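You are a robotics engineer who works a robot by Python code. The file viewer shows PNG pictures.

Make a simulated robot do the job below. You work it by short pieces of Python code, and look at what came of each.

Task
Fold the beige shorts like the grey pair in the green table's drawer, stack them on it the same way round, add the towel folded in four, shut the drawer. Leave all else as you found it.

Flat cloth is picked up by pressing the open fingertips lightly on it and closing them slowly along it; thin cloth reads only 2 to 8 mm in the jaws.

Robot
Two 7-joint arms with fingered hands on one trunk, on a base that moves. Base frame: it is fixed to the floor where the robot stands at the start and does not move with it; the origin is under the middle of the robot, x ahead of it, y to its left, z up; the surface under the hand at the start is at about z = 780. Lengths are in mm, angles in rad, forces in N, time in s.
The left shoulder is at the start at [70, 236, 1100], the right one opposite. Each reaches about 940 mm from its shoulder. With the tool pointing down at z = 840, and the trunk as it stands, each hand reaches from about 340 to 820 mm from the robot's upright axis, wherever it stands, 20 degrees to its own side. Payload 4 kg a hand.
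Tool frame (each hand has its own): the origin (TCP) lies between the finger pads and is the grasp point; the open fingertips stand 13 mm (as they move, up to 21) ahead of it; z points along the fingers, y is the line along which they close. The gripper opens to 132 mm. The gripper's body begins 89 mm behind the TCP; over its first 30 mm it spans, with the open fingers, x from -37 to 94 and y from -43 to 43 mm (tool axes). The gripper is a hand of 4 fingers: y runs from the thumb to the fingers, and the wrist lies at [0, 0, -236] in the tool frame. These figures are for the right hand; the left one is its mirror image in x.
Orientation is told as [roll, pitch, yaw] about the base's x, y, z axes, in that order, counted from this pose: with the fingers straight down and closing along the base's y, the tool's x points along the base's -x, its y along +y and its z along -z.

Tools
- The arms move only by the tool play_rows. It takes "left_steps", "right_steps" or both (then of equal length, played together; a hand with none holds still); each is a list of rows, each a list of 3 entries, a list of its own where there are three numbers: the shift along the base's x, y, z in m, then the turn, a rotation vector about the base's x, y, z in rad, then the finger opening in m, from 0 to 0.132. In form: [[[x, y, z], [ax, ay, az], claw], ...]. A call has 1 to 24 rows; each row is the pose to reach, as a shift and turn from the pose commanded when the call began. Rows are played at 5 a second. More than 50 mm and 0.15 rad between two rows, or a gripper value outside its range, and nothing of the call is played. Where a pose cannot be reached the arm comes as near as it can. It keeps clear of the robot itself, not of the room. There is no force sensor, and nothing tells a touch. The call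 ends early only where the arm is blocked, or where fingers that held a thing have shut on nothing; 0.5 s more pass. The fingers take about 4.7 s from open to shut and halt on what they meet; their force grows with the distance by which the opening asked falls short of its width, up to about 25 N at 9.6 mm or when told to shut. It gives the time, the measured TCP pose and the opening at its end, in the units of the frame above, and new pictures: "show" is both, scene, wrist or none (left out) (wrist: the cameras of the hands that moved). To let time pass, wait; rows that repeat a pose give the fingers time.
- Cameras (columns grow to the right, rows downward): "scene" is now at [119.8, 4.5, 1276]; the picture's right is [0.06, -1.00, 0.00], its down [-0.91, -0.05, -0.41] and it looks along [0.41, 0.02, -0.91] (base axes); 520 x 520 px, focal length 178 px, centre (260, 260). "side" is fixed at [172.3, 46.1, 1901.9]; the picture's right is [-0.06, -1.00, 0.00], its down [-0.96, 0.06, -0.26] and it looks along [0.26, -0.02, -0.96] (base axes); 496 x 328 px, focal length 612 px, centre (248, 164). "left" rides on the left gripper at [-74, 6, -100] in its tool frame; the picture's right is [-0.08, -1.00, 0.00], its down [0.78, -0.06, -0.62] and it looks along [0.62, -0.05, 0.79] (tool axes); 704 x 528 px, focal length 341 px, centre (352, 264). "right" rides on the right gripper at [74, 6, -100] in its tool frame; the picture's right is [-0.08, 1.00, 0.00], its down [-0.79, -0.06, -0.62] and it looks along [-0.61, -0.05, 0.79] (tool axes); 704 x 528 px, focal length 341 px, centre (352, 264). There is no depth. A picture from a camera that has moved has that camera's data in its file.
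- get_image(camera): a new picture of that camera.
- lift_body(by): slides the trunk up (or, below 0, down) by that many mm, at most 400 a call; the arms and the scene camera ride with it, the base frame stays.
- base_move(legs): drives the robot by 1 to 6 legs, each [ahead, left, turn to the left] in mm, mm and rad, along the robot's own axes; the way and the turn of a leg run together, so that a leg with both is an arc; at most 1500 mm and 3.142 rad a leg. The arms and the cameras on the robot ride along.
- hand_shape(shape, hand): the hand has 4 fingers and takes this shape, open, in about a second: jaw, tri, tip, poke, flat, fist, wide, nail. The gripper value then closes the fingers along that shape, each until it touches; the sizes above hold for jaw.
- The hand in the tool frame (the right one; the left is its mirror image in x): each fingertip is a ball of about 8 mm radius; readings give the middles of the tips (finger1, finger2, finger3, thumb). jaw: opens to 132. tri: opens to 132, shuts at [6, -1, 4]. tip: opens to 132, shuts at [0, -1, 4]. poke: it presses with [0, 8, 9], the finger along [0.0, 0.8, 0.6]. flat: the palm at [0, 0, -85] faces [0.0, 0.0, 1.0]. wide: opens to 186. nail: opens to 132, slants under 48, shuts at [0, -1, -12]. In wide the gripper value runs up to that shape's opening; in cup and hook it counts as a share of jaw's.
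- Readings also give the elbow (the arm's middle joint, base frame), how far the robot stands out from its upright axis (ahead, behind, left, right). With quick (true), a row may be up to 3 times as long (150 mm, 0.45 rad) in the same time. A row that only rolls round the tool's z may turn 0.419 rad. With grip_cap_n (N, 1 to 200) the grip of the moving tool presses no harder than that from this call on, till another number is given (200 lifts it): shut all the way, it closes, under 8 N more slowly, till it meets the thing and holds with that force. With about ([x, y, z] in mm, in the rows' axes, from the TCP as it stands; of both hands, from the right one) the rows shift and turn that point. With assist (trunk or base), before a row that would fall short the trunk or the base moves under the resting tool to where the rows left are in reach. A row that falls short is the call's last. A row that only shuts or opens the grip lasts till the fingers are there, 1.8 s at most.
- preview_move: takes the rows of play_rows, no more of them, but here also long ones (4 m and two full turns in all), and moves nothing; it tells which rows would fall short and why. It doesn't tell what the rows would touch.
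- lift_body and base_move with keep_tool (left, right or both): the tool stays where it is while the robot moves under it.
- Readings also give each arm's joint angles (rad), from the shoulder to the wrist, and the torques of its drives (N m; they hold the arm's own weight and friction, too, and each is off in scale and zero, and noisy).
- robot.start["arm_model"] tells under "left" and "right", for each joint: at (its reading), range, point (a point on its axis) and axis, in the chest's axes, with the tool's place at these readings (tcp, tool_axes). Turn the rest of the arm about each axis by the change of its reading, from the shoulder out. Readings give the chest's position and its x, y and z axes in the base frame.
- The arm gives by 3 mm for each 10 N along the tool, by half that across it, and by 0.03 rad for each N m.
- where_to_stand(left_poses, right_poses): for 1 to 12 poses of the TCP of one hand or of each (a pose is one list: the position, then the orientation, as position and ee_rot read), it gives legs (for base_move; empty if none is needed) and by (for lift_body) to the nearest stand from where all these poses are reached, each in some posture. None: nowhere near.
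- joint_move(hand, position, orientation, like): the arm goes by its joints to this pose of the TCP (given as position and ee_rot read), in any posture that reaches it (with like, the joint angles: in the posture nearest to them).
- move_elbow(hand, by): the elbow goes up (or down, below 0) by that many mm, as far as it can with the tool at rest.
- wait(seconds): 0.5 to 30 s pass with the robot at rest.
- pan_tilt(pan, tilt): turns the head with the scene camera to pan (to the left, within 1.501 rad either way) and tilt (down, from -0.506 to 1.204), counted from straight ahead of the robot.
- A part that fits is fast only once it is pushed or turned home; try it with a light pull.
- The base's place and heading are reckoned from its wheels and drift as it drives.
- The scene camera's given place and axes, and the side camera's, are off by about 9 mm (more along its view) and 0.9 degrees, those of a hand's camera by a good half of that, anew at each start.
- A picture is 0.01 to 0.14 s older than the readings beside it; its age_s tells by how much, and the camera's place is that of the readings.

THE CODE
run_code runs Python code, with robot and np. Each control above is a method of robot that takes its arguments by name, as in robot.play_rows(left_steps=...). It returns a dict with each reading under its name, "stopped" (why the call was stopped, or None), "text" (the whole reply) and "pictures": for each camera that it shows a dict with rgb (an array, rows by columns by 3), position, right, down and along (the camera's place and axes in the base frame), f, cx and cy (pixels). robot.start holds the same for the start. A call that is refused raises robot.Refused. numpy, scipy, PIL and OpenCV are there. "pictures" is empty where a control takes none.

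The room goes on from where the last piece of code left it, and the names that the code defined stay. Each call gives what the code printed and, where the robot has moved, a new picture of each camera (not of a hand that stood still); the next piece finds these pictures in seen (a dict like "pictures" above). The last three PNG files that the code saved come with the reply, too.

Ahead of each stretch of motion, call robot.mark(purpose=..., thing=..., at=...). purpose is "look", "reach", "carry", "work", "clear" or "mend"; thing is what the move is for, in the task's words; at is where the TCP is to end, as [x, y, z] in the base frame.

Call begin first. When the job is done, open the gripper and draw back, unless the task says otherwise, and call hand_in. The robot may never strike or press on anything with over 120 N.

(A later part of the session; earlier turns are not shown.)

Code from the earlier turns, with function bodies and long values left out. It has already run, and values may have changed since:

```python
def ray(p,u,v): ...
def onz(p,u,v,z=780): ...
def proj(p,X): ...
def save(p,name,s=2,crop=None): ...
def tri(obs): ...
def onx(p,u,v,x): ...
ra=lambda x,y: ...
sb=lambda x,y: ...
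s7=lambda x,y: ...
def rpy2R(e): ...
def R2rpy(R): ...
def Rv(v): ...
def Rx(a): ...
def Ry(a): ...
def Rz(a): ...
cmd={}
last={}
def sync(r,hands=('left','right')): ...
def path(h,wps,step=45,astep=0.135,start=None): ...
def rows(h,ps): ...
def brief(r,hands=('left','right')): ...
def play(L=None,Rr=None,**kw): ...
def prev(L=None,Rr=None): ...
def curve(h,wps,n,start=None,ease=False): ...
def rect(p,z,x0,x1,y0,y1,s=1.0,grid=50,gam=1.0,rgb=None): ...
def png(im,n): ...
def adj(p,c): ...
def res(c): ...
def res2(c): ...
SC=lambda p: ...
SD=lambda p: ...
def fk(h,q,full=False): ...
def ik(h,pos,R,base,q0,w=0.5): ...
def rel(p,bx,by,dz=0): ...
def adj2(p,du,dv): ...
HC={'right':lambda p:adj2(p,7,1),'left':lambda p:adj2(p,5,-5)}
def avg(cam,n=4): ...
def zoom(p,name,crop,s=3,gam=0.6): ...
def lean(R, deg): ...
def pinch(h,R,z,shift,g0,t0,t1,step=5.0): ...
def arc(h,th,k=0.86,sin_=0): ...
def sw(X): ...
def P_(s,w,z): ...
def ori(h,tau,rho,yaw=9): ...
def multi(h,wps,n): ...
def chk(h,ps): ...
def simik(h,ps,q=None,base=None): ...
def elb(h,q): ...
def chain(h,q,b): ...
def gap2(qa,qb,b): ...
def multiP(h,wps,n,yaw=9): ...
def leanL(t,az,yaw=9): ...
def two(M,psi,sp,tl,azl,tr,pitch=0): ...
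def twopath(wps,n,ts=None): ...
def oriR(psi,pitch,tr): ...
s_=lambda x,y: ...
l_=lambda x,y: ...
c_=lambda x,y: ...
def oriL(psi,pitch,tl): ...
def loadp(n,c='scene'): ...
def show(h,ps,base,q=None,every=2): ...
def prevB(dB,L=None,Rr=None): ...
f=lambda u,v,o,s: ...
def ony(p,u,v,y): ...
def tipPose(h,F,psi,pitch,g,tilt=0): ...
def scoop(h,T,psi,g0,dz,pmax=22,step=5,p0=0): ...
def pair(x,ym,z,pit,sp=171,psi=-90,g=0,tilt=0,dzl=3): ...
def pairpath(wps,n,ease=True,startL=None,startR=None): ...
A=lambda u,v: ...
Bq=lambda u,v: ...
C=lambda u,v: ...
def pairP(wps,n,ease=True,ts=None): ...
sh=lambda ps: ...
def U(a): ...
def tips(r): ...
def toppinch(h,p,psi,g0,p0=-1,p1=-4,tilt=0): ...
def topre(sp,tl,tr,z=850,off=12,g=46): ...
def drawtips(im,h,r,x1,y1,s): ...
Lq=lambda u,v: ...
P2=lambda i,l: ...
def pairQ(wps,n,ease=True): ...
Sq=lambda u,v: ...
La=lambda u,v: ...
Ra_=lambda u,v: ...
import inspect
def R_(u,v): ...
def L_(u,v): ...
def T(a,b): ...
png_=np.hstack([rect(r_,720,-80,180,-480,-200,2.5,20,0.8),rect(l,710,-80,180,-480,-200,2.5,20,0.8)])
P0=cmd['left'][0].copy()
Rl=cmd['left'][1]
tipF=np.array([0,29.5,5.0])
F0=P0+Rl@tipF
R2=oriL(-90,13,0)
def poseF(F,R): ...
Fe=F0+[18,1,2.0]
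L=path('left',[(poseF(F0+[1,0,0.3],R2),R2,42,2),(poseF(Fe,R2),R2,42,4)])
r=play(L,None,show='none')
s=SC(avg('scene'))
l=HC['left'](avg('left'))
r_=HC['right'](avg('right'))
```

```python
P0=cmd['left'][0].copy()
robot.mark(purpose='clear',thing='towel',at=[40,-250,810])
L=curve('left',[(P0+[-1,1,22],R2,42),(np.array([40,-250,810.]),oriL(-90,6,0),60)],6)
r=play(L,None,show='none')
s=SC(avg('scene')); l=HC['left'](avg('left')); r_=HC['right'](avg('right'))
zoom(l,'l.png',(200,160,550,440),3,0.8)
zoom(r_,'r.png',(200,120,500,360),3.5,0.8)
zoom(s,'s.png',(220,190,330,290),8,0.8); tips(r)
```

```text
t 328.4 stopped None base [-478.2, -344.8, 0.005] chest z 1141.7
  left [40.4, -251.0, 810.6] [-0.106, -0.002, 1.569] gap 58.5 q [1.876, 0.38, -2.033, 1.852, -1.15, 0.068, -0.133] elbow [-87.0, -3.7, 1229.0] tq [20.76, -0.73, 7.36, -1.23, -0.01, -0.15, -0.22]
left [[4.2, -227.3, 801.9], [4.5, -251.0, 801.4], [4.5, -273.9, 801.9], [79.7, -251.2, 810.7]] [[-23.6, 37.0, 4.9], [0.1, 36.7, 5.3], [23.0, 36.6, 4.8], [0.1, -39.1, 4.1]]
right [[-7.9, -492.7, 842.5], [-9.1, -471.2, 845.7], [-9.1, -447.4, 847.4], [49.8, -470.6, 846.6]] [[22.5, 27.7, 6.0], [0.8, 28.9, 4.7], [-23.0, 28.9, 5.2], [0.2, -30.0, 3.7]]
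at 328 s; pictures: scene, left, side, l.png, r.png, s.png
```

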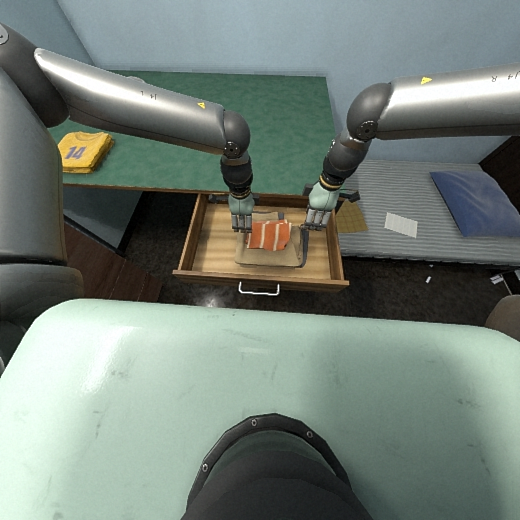

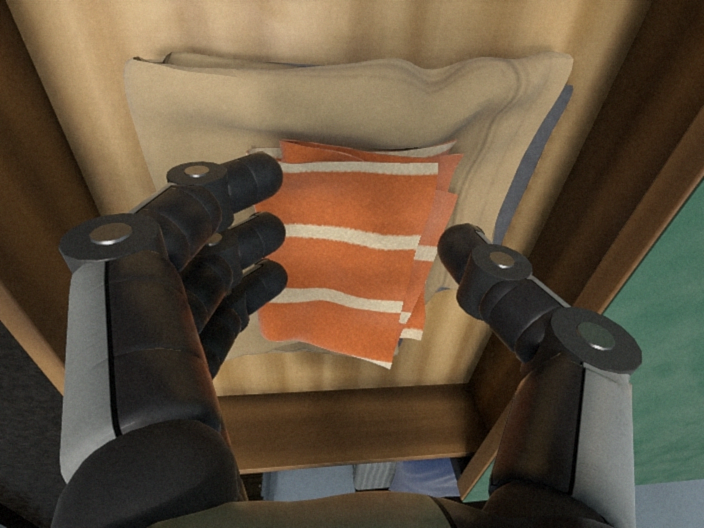

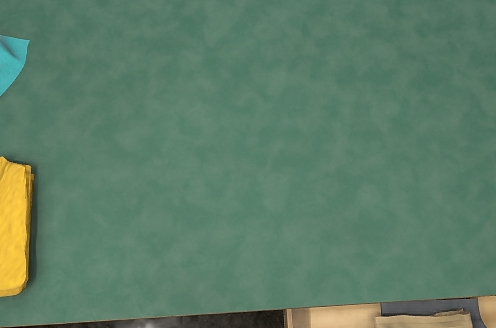

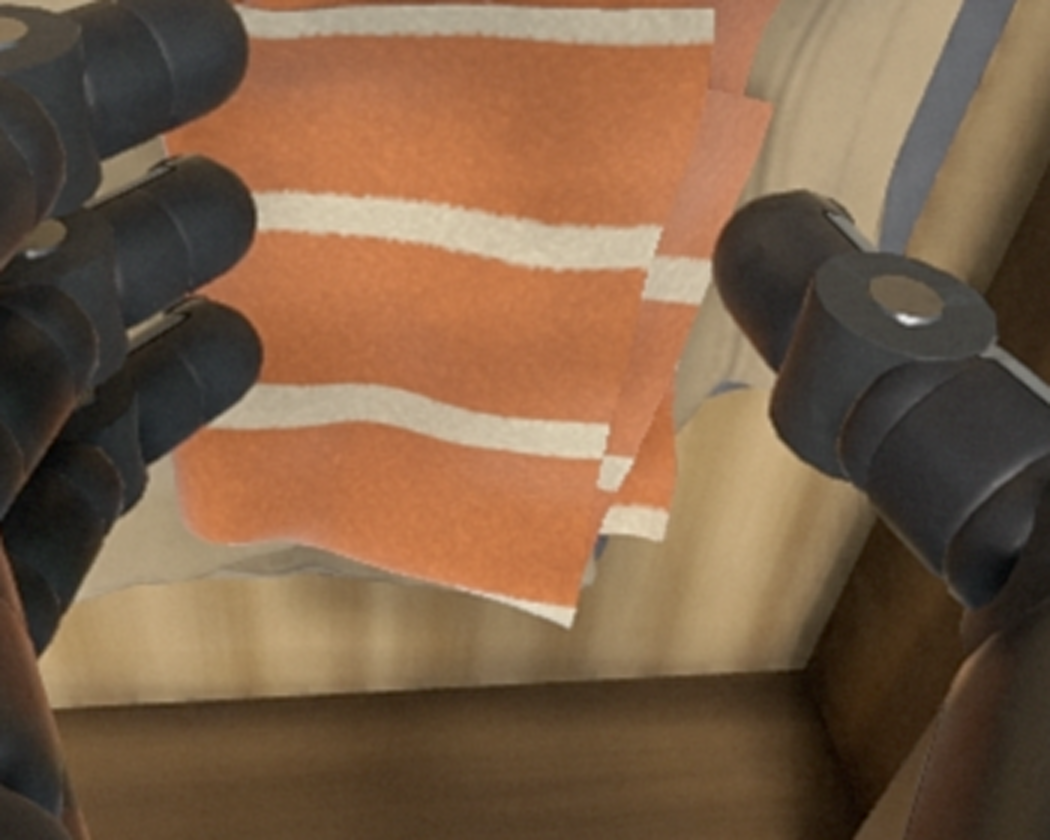

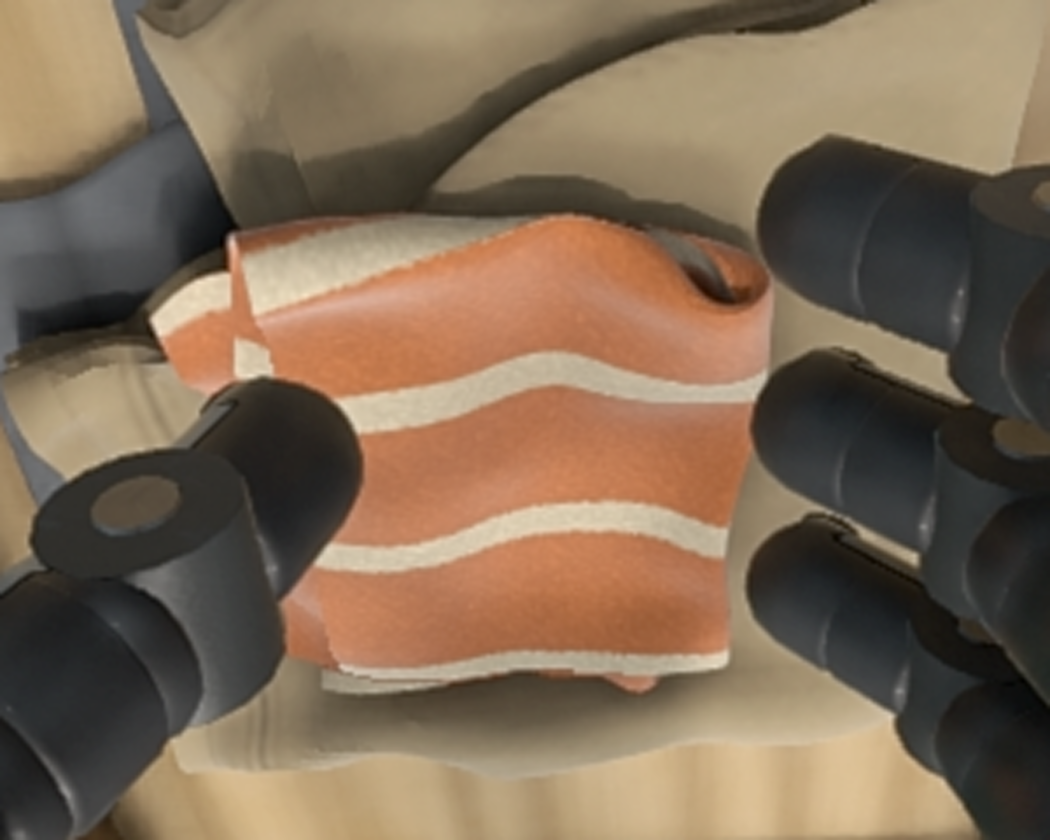

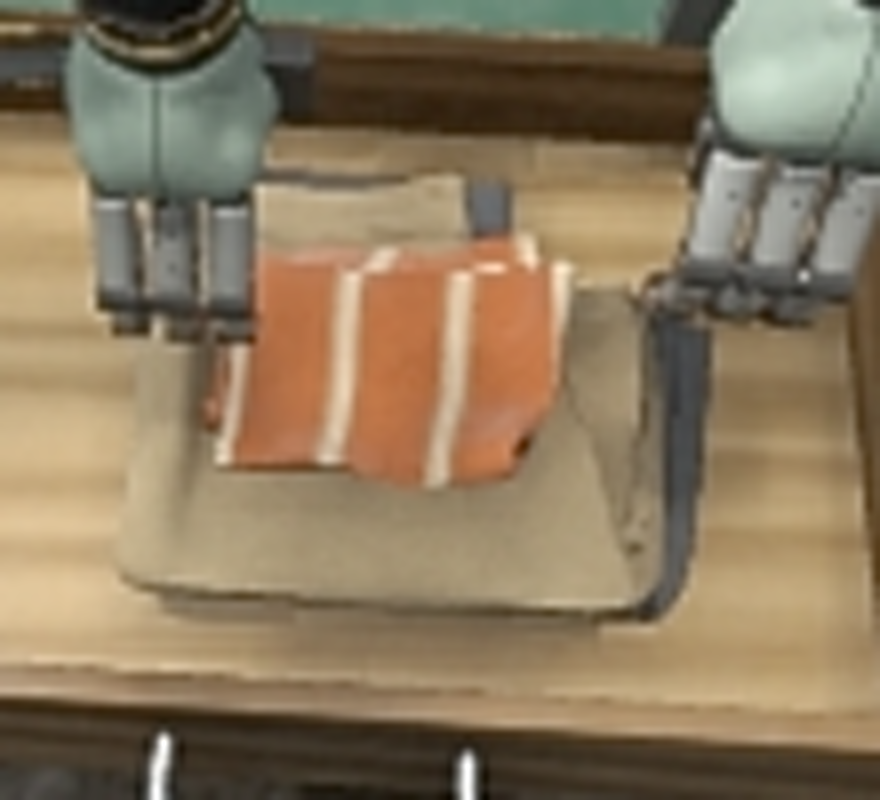

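```python
Lz=lambda u,v:f(u,v,(200,160),3)
def T2(a,b): return tri([(l,*Lz(*a)),(r_,*R_(*b))])
print('crease corner',T2((571,628),(232,236)))
print('bottom crease corner',T2((664,540),(150,318)))
print('stripe3 far',T2((606,440),(340,415)))
print('stripe2 far',T2((655,248),(312,558)))
print('layer4 corner',T2((714,9),(340,672)))
print('loop at -x',T2((205,540),(750,300)))
zoom(l,'l.png',(100,20,620,420),2,0.8)
zoom(s,'s.png',(150,170,380,320),4.5,0.7)
im=rect(s,700,-250,260,-680,0,1.5,50,0.7); png(im,'rc.png')
```

```text
crease corner (array([  88.4, -436.1,  736.7]), [array([-2.3, -0.6]), array([-3. ,  0.8])])
bottom crease corner (array([ 115. , -411.4,  725.5]), [array([-2. , -0.6]), array([-2.3,  0.8])])
stripe3 far (array([  87.2, -374.5,  719. ]), [array([-9.4, -1.6]), array([-8.8,  2.7])])
stripe2 far (array([ 100.3, -319.2,  709.3]), [array([-0.4, -0.1]), array([-0.3,  0.1])])
layer4 corner (array([ 104.7, -260.7,  702.3]), [array([0.4, 0.1]), array([ 0.2, -0.1])])
loop at -x (array([ -15.2, -405.7,  725.1]), [array([-2.6,  0.4]), array([-2.8, -0.1])])
at 328 s; pictures: l.png, s.png, rc.png
```

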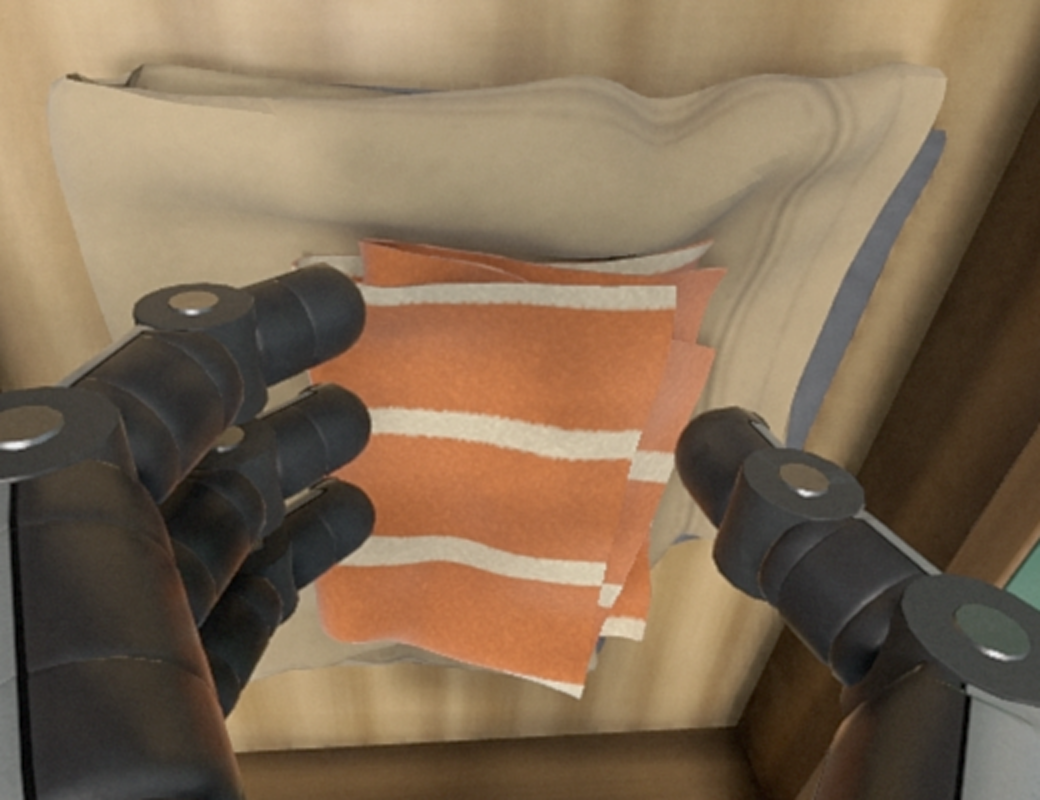

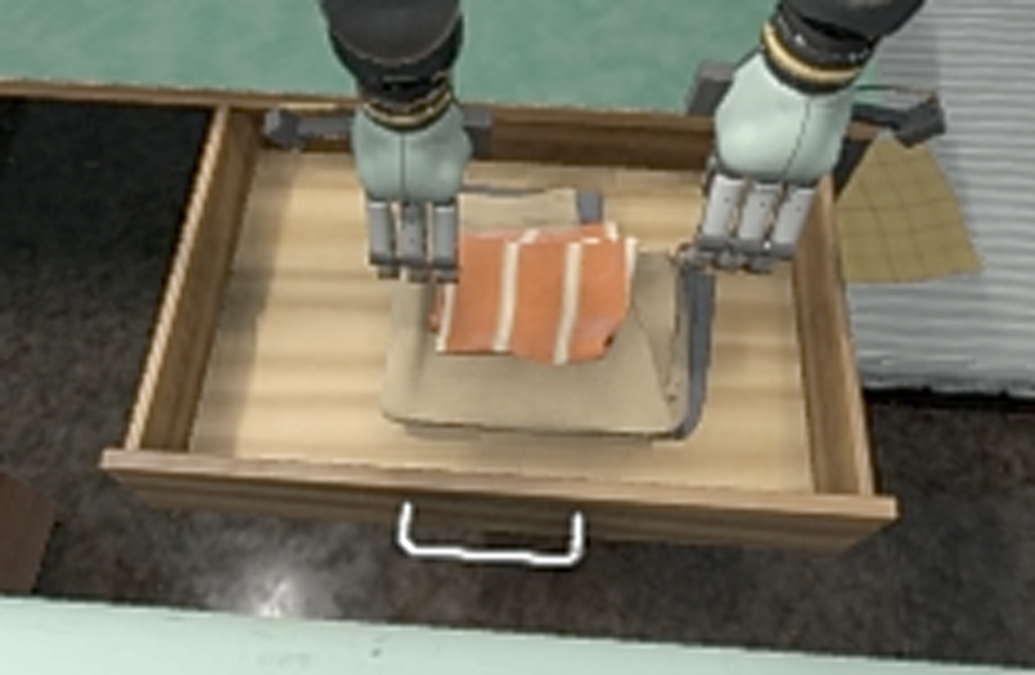

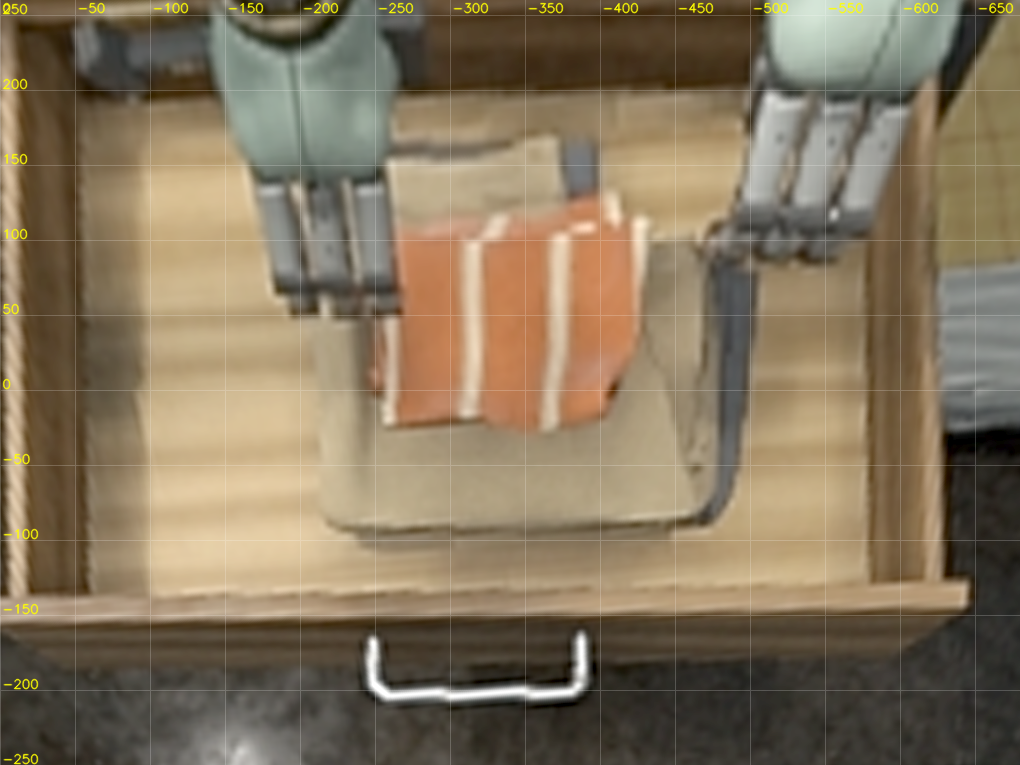

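```python
print(last['text'][:1800])
for sh in (0,100,150):
    print('---- base back',sh)
    o=np.array([sh,0,0.])
    th0={0:5,100:25,150:35}[sh]
    W=[(np.array([-190,-450,800.])+o,oriR(-90,th0*0.7,5),12),(np.array([-205,-440,712.])+o,oriR(-90,th0,0),12)]
    for k in range(1,7):
        W.append((np.array([-205+k*(185+205)/6,-440,712.])+o,oriR(-90,th0+(55-th0)*k/6,0),12))
    try: prev(None,W)
    except Exception as e: print(e)
```

```text
t: 328.4
left_position: [40.4, -251.0, 810.6]
left_ee_rot: [-0.106, -0.002, 1.569]
left_finger_gap: 58.5
left_shape: jaw
left_fingertips: [[-23.6, 37.0, 4.9], [0.1, 36.7, 5.3], [23.0, 36.6, 4.8], [0.1, -39.1, 4.1]]
left_joint angles: [1.876, 0.38, -2.033, 1.852, -1.15, 0.068, -0.133]
left_joint torques: [20.76, -0.73, 7.36, -1.23, -0.01, -0.15, -0.22]
left_elbow: [-87.0, -3.7, 1229.0]
right_position: [19.8, -470.8, 850.4]
right_ee_rot: [0.003, -0.091, 1.571]
right_finger_gap: 42.0
right_shape: jaw
right_fingertips: [[22.5, 27.7, 6.0], [0.8, 28.9, 4.7], [-23.0, 28.9, 5.2], [0.2, -30.0, 3.7]]
right_joint angles: [1.977, 0.557, -2.047, 1.93, -1.124, 0.253, -0.213]
right_joint torques: [19.5, -1.41, 7.06, -0.86, 0.07, -0.11, -0.03]
right_elbow: [-116.0, -738.0, 1251.9]
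left joints allow a turn about the tool's z of: [2.967, -3.142]
trunk travel left (down, up): [-622.0, 318.0]
robot x, y, heading: [-478.2, -344.8, 0.005]
stands out: [580.0, 290.0, 410.0, 470.0]
chest position: [-472.9, -343.9, 1141.7]
chest axes: [[1.0, 0.0047, -0.0041], [-0.0047, 1.0, 0.0002], [0.0041, -0.0002, 1.0]]
head pan, tilt: [0.059, 1.141]
---- base back 0
right hand would fall short: row 1, 2 (row 1: joint 4, 5 at its end (1 is at the shoulder); short by 31.0 mm and 0.017 rad; another posture of the arm reaches the last pose; with assist the robot looks for a place from which the rows are in reach)
right fingertips at the last pose, as now bent (base frame): [[173.0, -463.0, 687.0], [172.0, -440.0, 686.0], [172.0, -417.0, 686.0], [205.0, -440.0, 735.0]]
---- base back 100
every row is in reach
right fingertips at the last pose, as now bent (base frame): [[273.0, -463.0, 687.0], [272.0, -440.0, 686.0], [272.0, -417.0, 686.0], [305.0, -440.0, 735.0]]
---- base back 150
every row is in reach
right fingertips at the last pose, as now bent (base frame): [[323.0, -463.0, 687.0], [322.0, -440.0, 686.0], [322.0, -417.0, 686.0], [355.0, -440.0, 735.0]]
at 328 s; pictures: scene, side
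```

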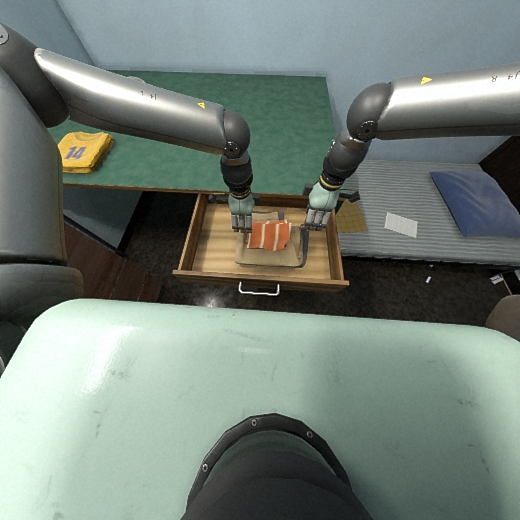

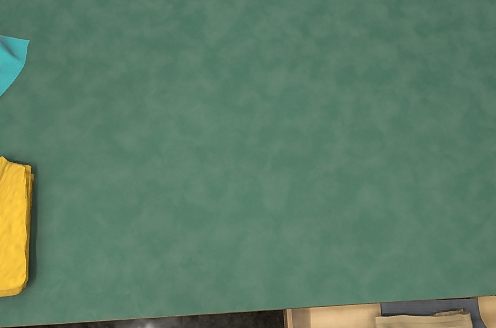

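```python
sp=robot.start['pictures']
zoom(sp['side'],'s0.png',(280,270,496,328),5,0.7)
zoom(sp['scene'],'s1.png',(260,260,520,520),4,0.6)
d0=SD(sp['side'])
for v in range(314,328): print(v, sp['side']['rgb'][v,385:395].mean().round(0), end=' | ')
print(proj(d0,np.array([165,-315,702.])))
```

```text
314 30.0 | 315 30.0 | 316 32.0 | 317 35.0 | 318 35.0 | 319 35.0 | 320 36.0 | 321 34.0 | 322 34.0 | 323 32.0 | 324 31.0 | 325 32.0 | 326 31.0 | 327 32.0 | [438.1 319.8]
at 328 s; pictures: s0.png, s1.png
```

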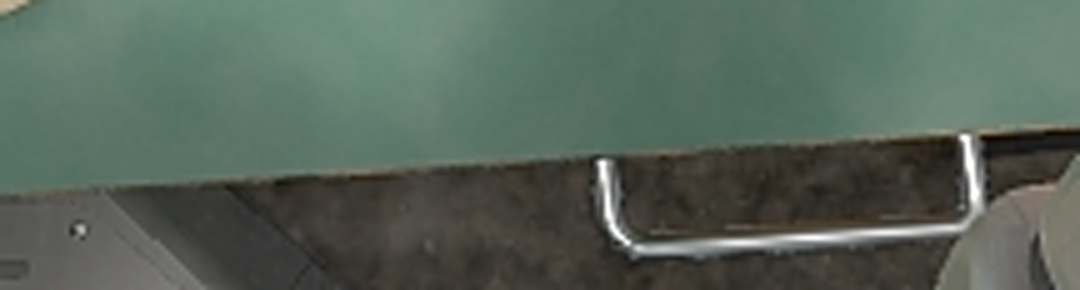

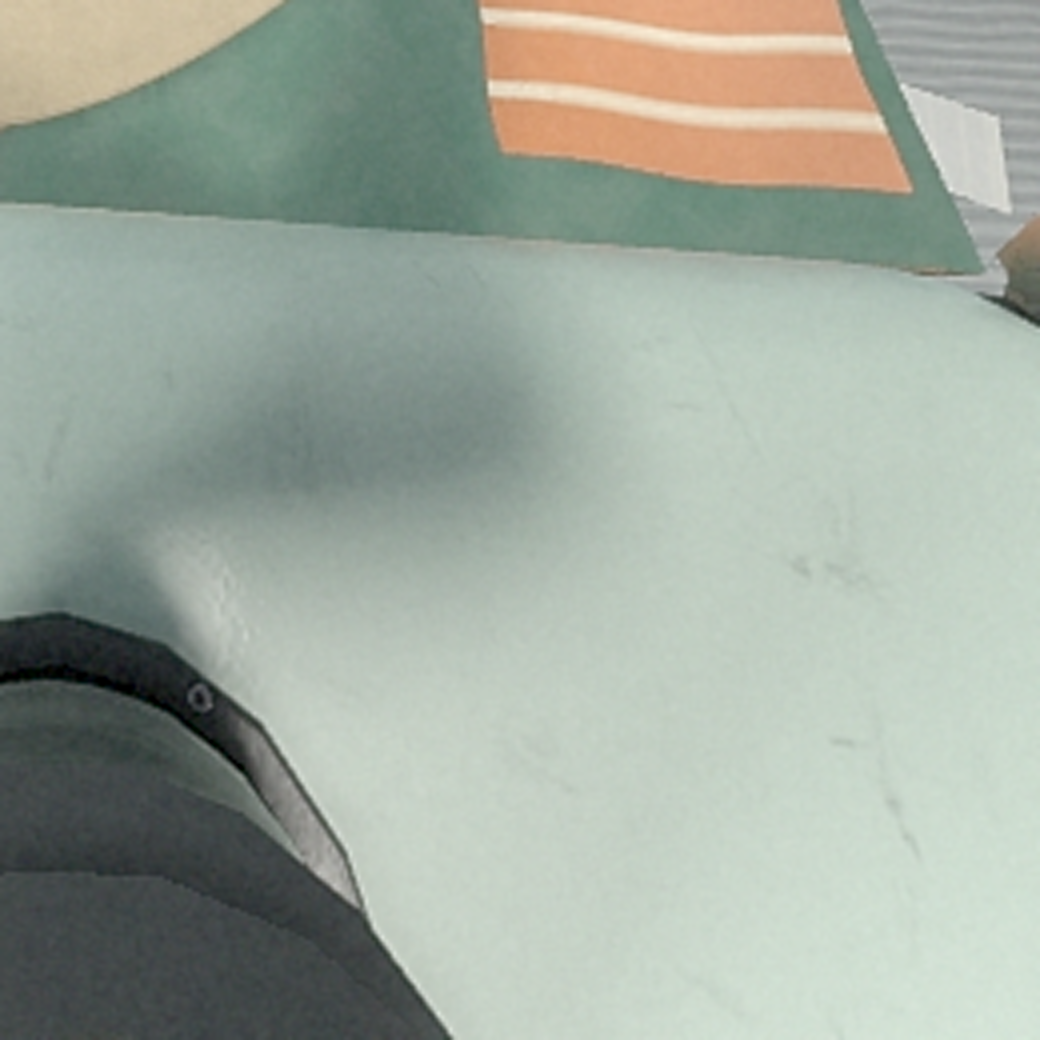

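```python
robot.mark(purpose='reach',thing='drawer',at=[-200,-440,712])
r=robot.base_move(legs=[[-150,0,0]]); sync(r); brief(r)
s=SC(avg('scene')); l=HC['left'](avg('left')); r_=HC['right'](avg('right'))
zoom(l,'l.png',(0,0,704,528),1.5,0.8)
zoom(r_,'r.png',(0,0,704,528),1.5,0.8)
im=np.hstack([rect(s,751,-260,260,-680,0,1.1,50,0.7),rect(s,702,-260,260,-680,0,1.1,50,0.7)]); png(im,'rc.png')
```

```text
t 329.6 stopped None base [-626.7, -347.7, 0.002] chest z 1142.0
  left [-111.2, -251.2, 812.3] [-0.11, -0.003, 1.571] gap 58.8 q [1.873, 0.377, -2.035, 1.841, -1.148, 0.072, -0.14] elbow [-236.1, -4.9, 1227.9] tq [19.92, -1.28, 7.0, -2.06, 0.2, -0.17, -0.23]
  right [-131.7, -470.9, 851.7] [-0.002, -0.091, 1.573] gap 42.0 q [1.974, 0.553, -2.049, 1.92, -1.122, 0.255, -0.218] elbow [-263.9, -736.9, 1250.8] tq [19.36, -1.58, 6.78, -1.59, 0.26, -0.07, -0.11]
at 330 s; pictures: scene, right, left, side, l.png, r.png, rc.png
```

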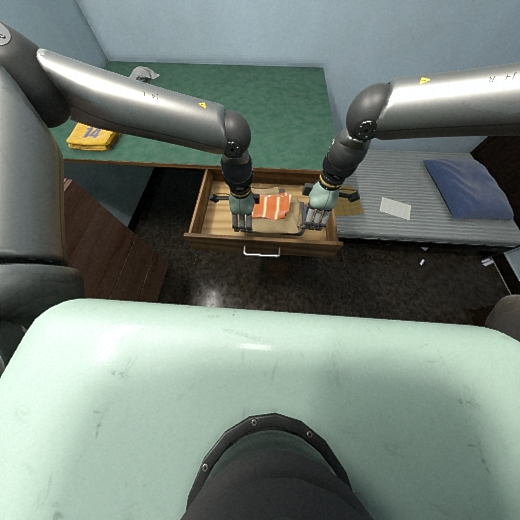

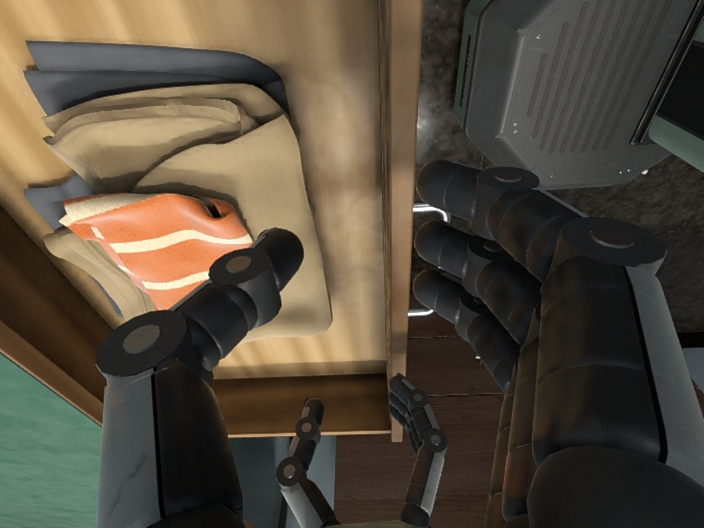

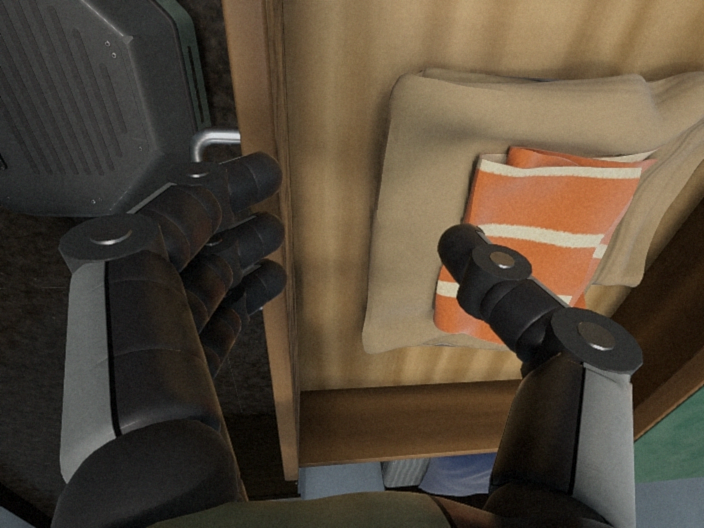

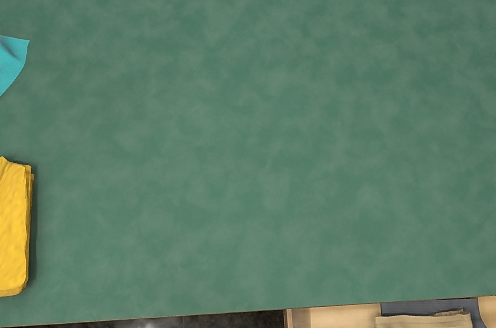

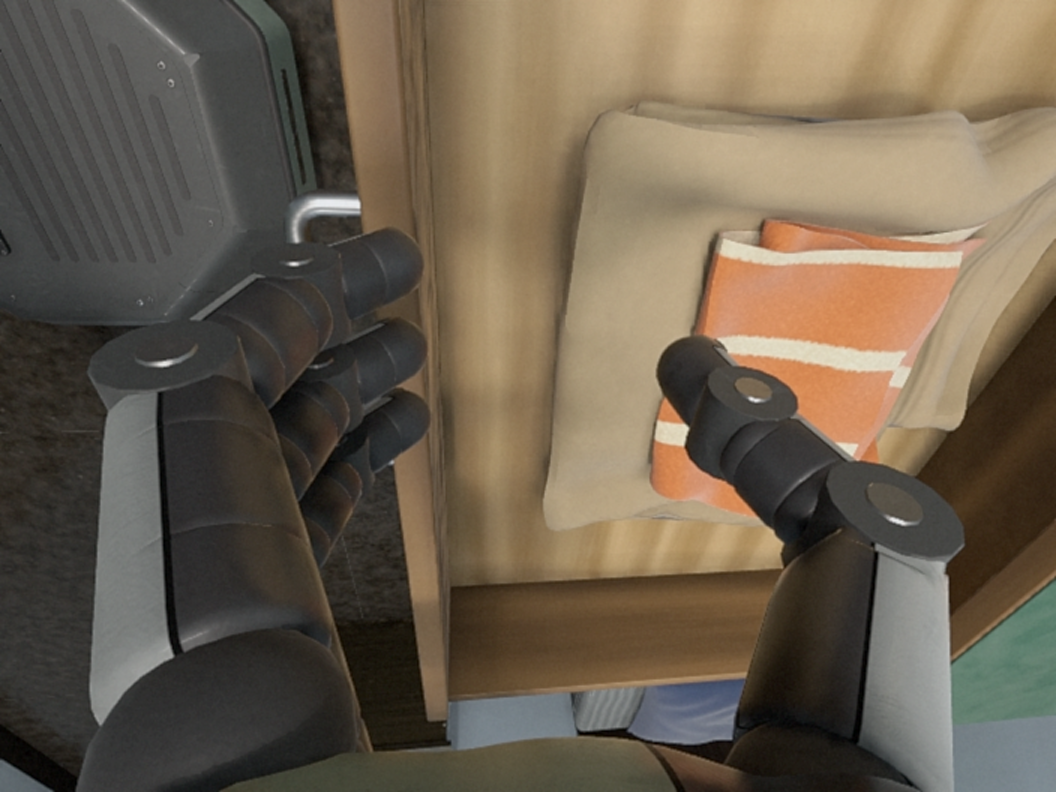

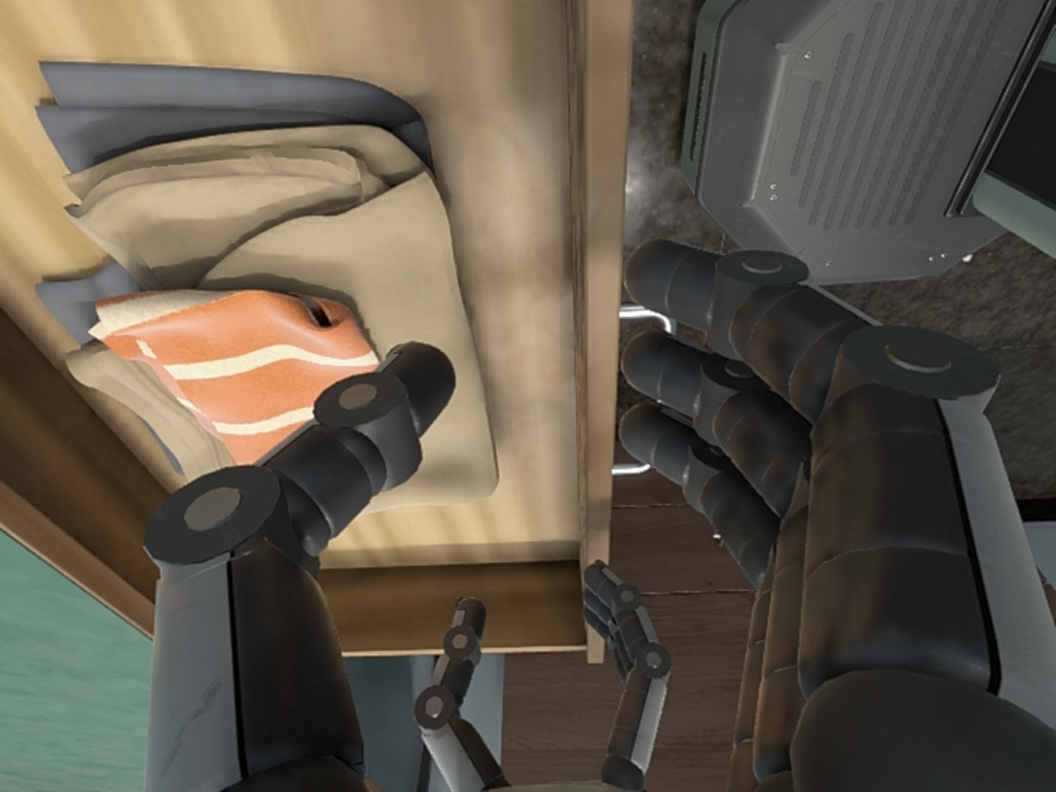

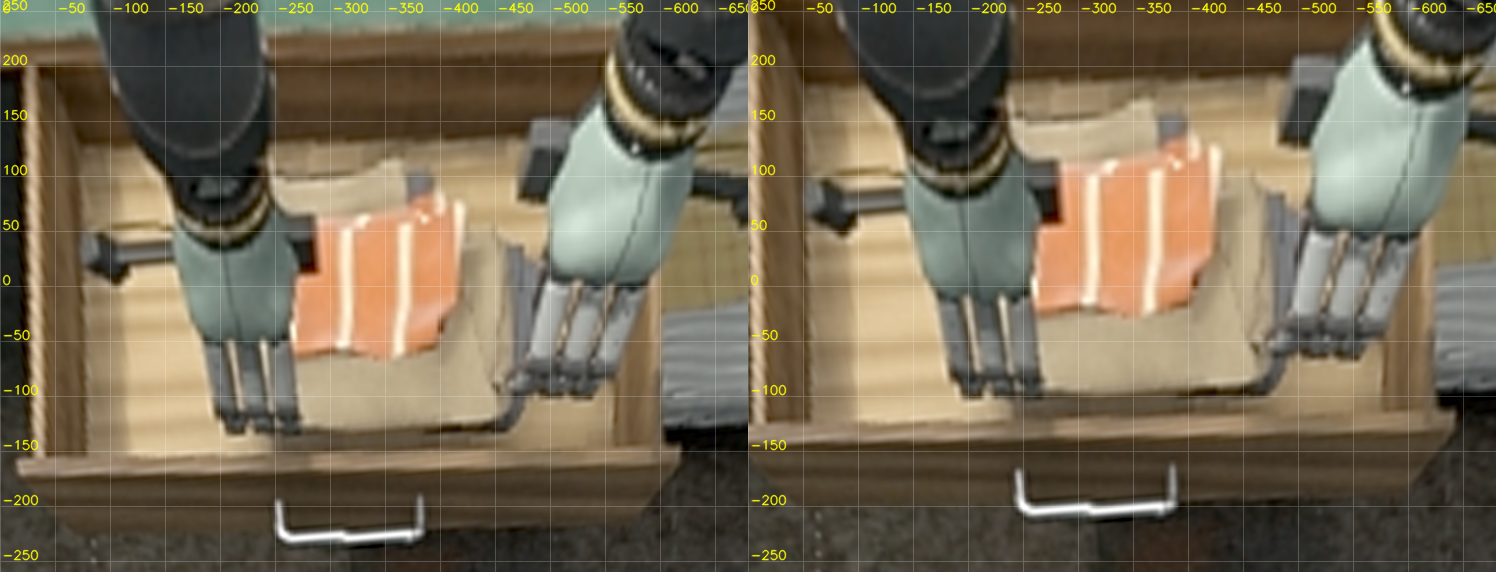

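```python
Rr=curve('right',[(np.array([-196,-455,810.]),oriR(-90,22,2),10),(np.array([-208,-442,735.]),oriR(-90,35,0),0),(np.array([-196,-440,712.]),oriR(-90,38,0),0)],9)
L=curve('left',[(np.array([-170,-150,880.]),oriL(-90,15,0),60)],9,ease=True)
pr=prev(L,Rr)
if 'every row' in pr['text']:
    robot.mark(purpose='reach',thing='drawer',at=[-196,-440,712])
    r=play(L,Rr,show='none',grip_cap_n=200); tips(r)
    r_=HC['right'](avg('right')); zoom(r_,'r.png',(0,0,704,528),1.5,0.8)
```

```text
every row is in reach
left fingertips at the last pose, as now bent (base frame): [[-203.0, -127.0, 864.0], [-203.0, -150.0, 864.0], [-204.0, -173.0, 864.0], [-129.0, -150.0, 885.0]]
right fingertips at the last pose, as now bent (base frame): [[-213.0, -463.0, 690.0], [-213.0, -440.0, 689.0], [-213.0, -417.0, 689.0], [-168.0, -440.0, 726.0]]
t 331.9 stopped None base [-626.5, -347.7, 0.002] chest z 1141.8
  left [-168.1, -149.9, 878.5] [-0.255, 0.002, 1.569] gap 58.8 q [2.094, 0.761, -2.04, 2.314, -1.23, -0.047, -0.077] elbow [-316.9, 112.2, 1265.0] tq [15.71, -3.99, 6.44, -1.57, 0.01, -0.24, -0.18]
  right [-193.7, -439.3, 710.6] [-0.659, 0.0, 1.571] gap 0.0 q [1.676, 0.007, -2.4, 2.231, -1.283, -0.932, 0.764] elbow [-206.8, -558.9, 1154.9] tq [17.82, 0.29, 4.03, 2.9, -0.82, -0.44, -0.13]
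left [[-202.6, -126.3, 864.4], [-202.3, -150.0, 864.1], [-204.5, -172.3, 864.8], [-129.2, -150.1, 884.4]] [[-23.6, 37.0, 4.9], [0.1, 36.7, 5.3], [22.4, 38.6, 4.1], [0.1, -39.1, 4.1]]
right [[-193.7, -462.6, 704.2], [-196.6, -439.0, 701.3], [-192.7, -416.8, 704.2], [-186.6, -439.1, 711.4]] [[23.3, 3.9, 5.1], [-0.3, 8.0, 5.6], [-22.5, 3.1, 5.7], [-0.2, -6.1, 3.7]]
at 332 s; pictures: scene, right, left, side, r.png
```

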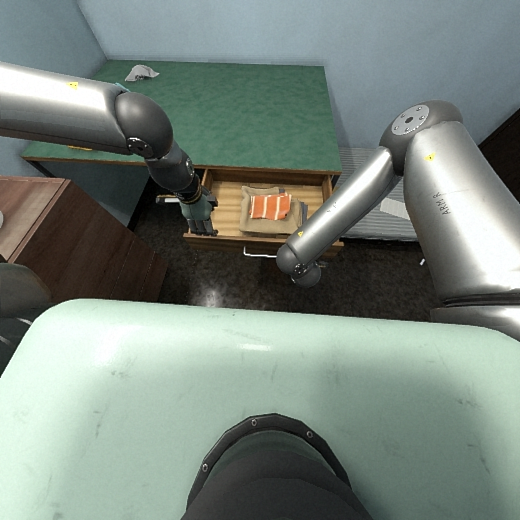

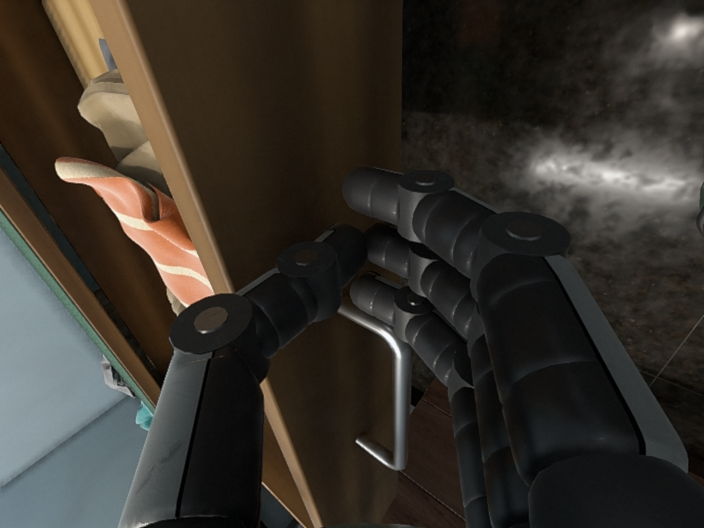

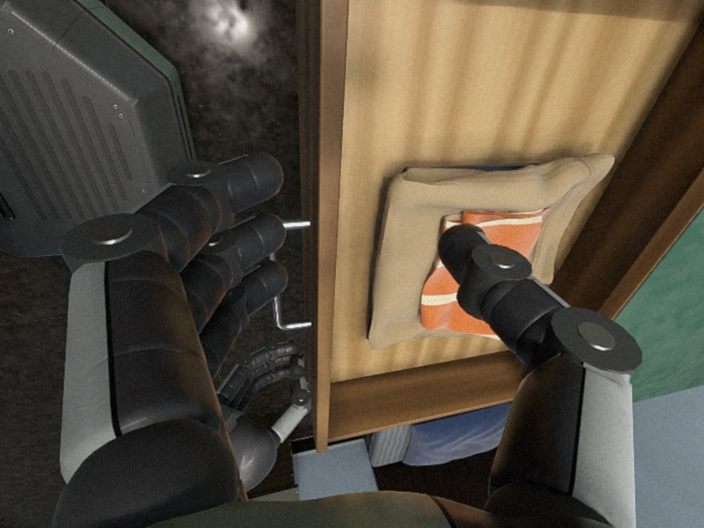

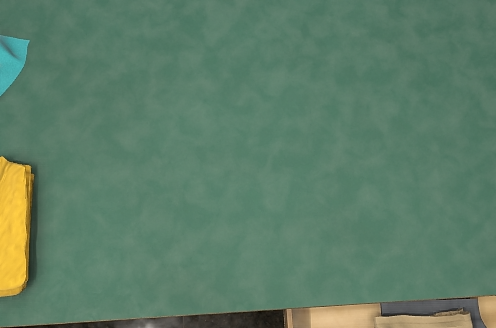

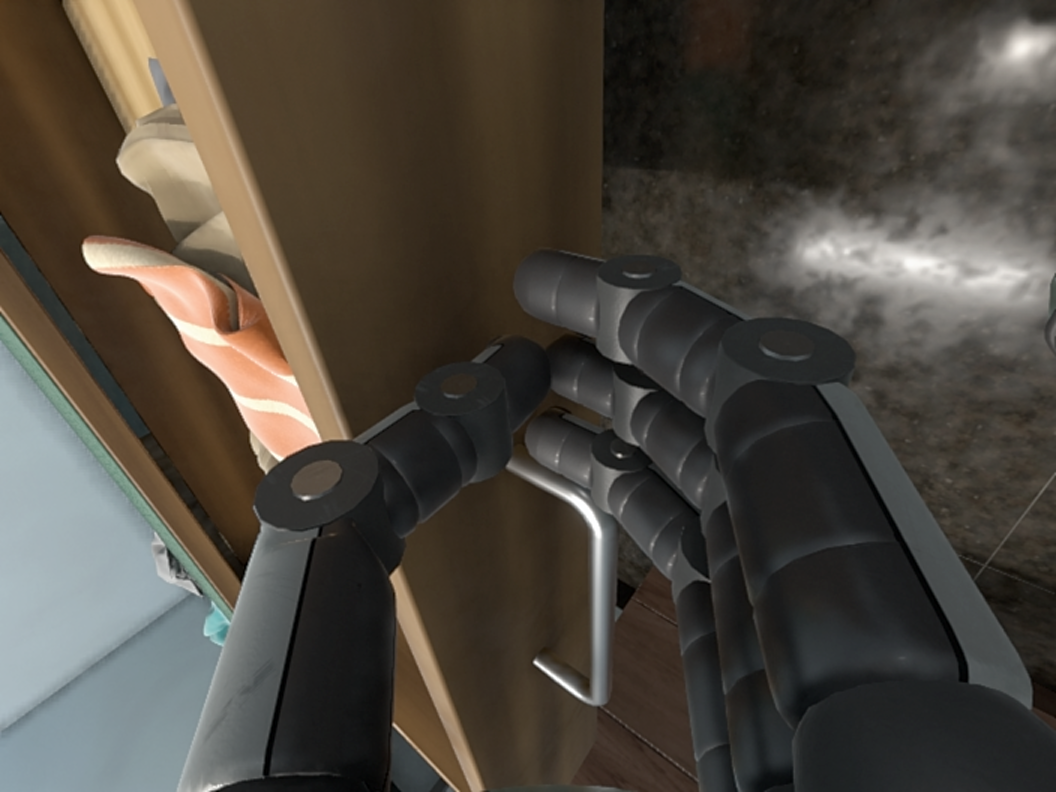

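```python
p0=cmd['right'][0].copy(); pe=np.array([152,-433,702.])
N=20; Rr=[]
for i in range(1,N+1):
    u=i/N; s_=0.35*u+0.65*(1-np.cos(np.pi*u))/2
    Rr.append((p0+(pe-p0)*s_,oriR(-90,38+(60-38)*s_,0),0))
chk('right',Rr)
pr=prev(None,Rr+[(pe+[45,1,0],oriR(-90,60,0),0)])
if 'every row' in pr['text']:
    robot.mark(purpose='work',thing='drawer',at=pe.tolist())
    r=play(None,Rr,show='none'); tips(r)
    r_=HC['right'](avg('right')); zoom(r_,'r.png',(0,0,704,528),1.5,0.8)
    d=SD(avg('side')); zoom(d,'d.png',(280,270,496,328),5,0.7)
    l=HC['left'](avg('left')); zoom(l,'l.png',(0,0,704,528),1.5,0.8)
```

```text
right 20 max step 23.8 0.026
every row is in reach
right fingertips at the last pose, as now bent (base frame): [[201.0, -455.0, 696.0], [201.0, -432.0, 691.0], [203.0, -409.0, 697.0], [205.0, -432.0, 705.0]]
t 336.4 stopped None base [-626.5, -347.7, 0.002] chest z 1141.8
  right [153.7, -432.3, 700.9] [-1.044, 0.004, 1.571] gap 0.0 q [1.391, 0.251, -2.21, 1.223, -0.199, -0.817, -0.805] elbow [-221.0, -640.1, 1062.1] tq [25.91, -0.85, 6.74, -1.42, 1.57, -0.95, -0.09]
left [[-202.6, -126.3, 864.4], [-202.3, -150.0, 864.1], [-204.5, -172.3, 864.8], [-129.2, -150.1, 884.4]] [[-23.6, 37.0, 4.9], [0.1, 36.7, 5.3], [22.4, 38.6, 4.1], [0.1, -39.1, 4.1]]
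right [[156.1, -455.6, 696.9], [153.9, -432.3, 688.3], [157.2, -409.0, 699.0], [156.7, -432.3, 702.1]] [[23.3, 2.3, 4.1], [-0.1, 10.8, 6.5], [-23.3, -0.2, 3.9], [0.0, -2.6, 2.0]]
at 336 s; pictures: scene, right, side, r.png, d.png, l.png
```

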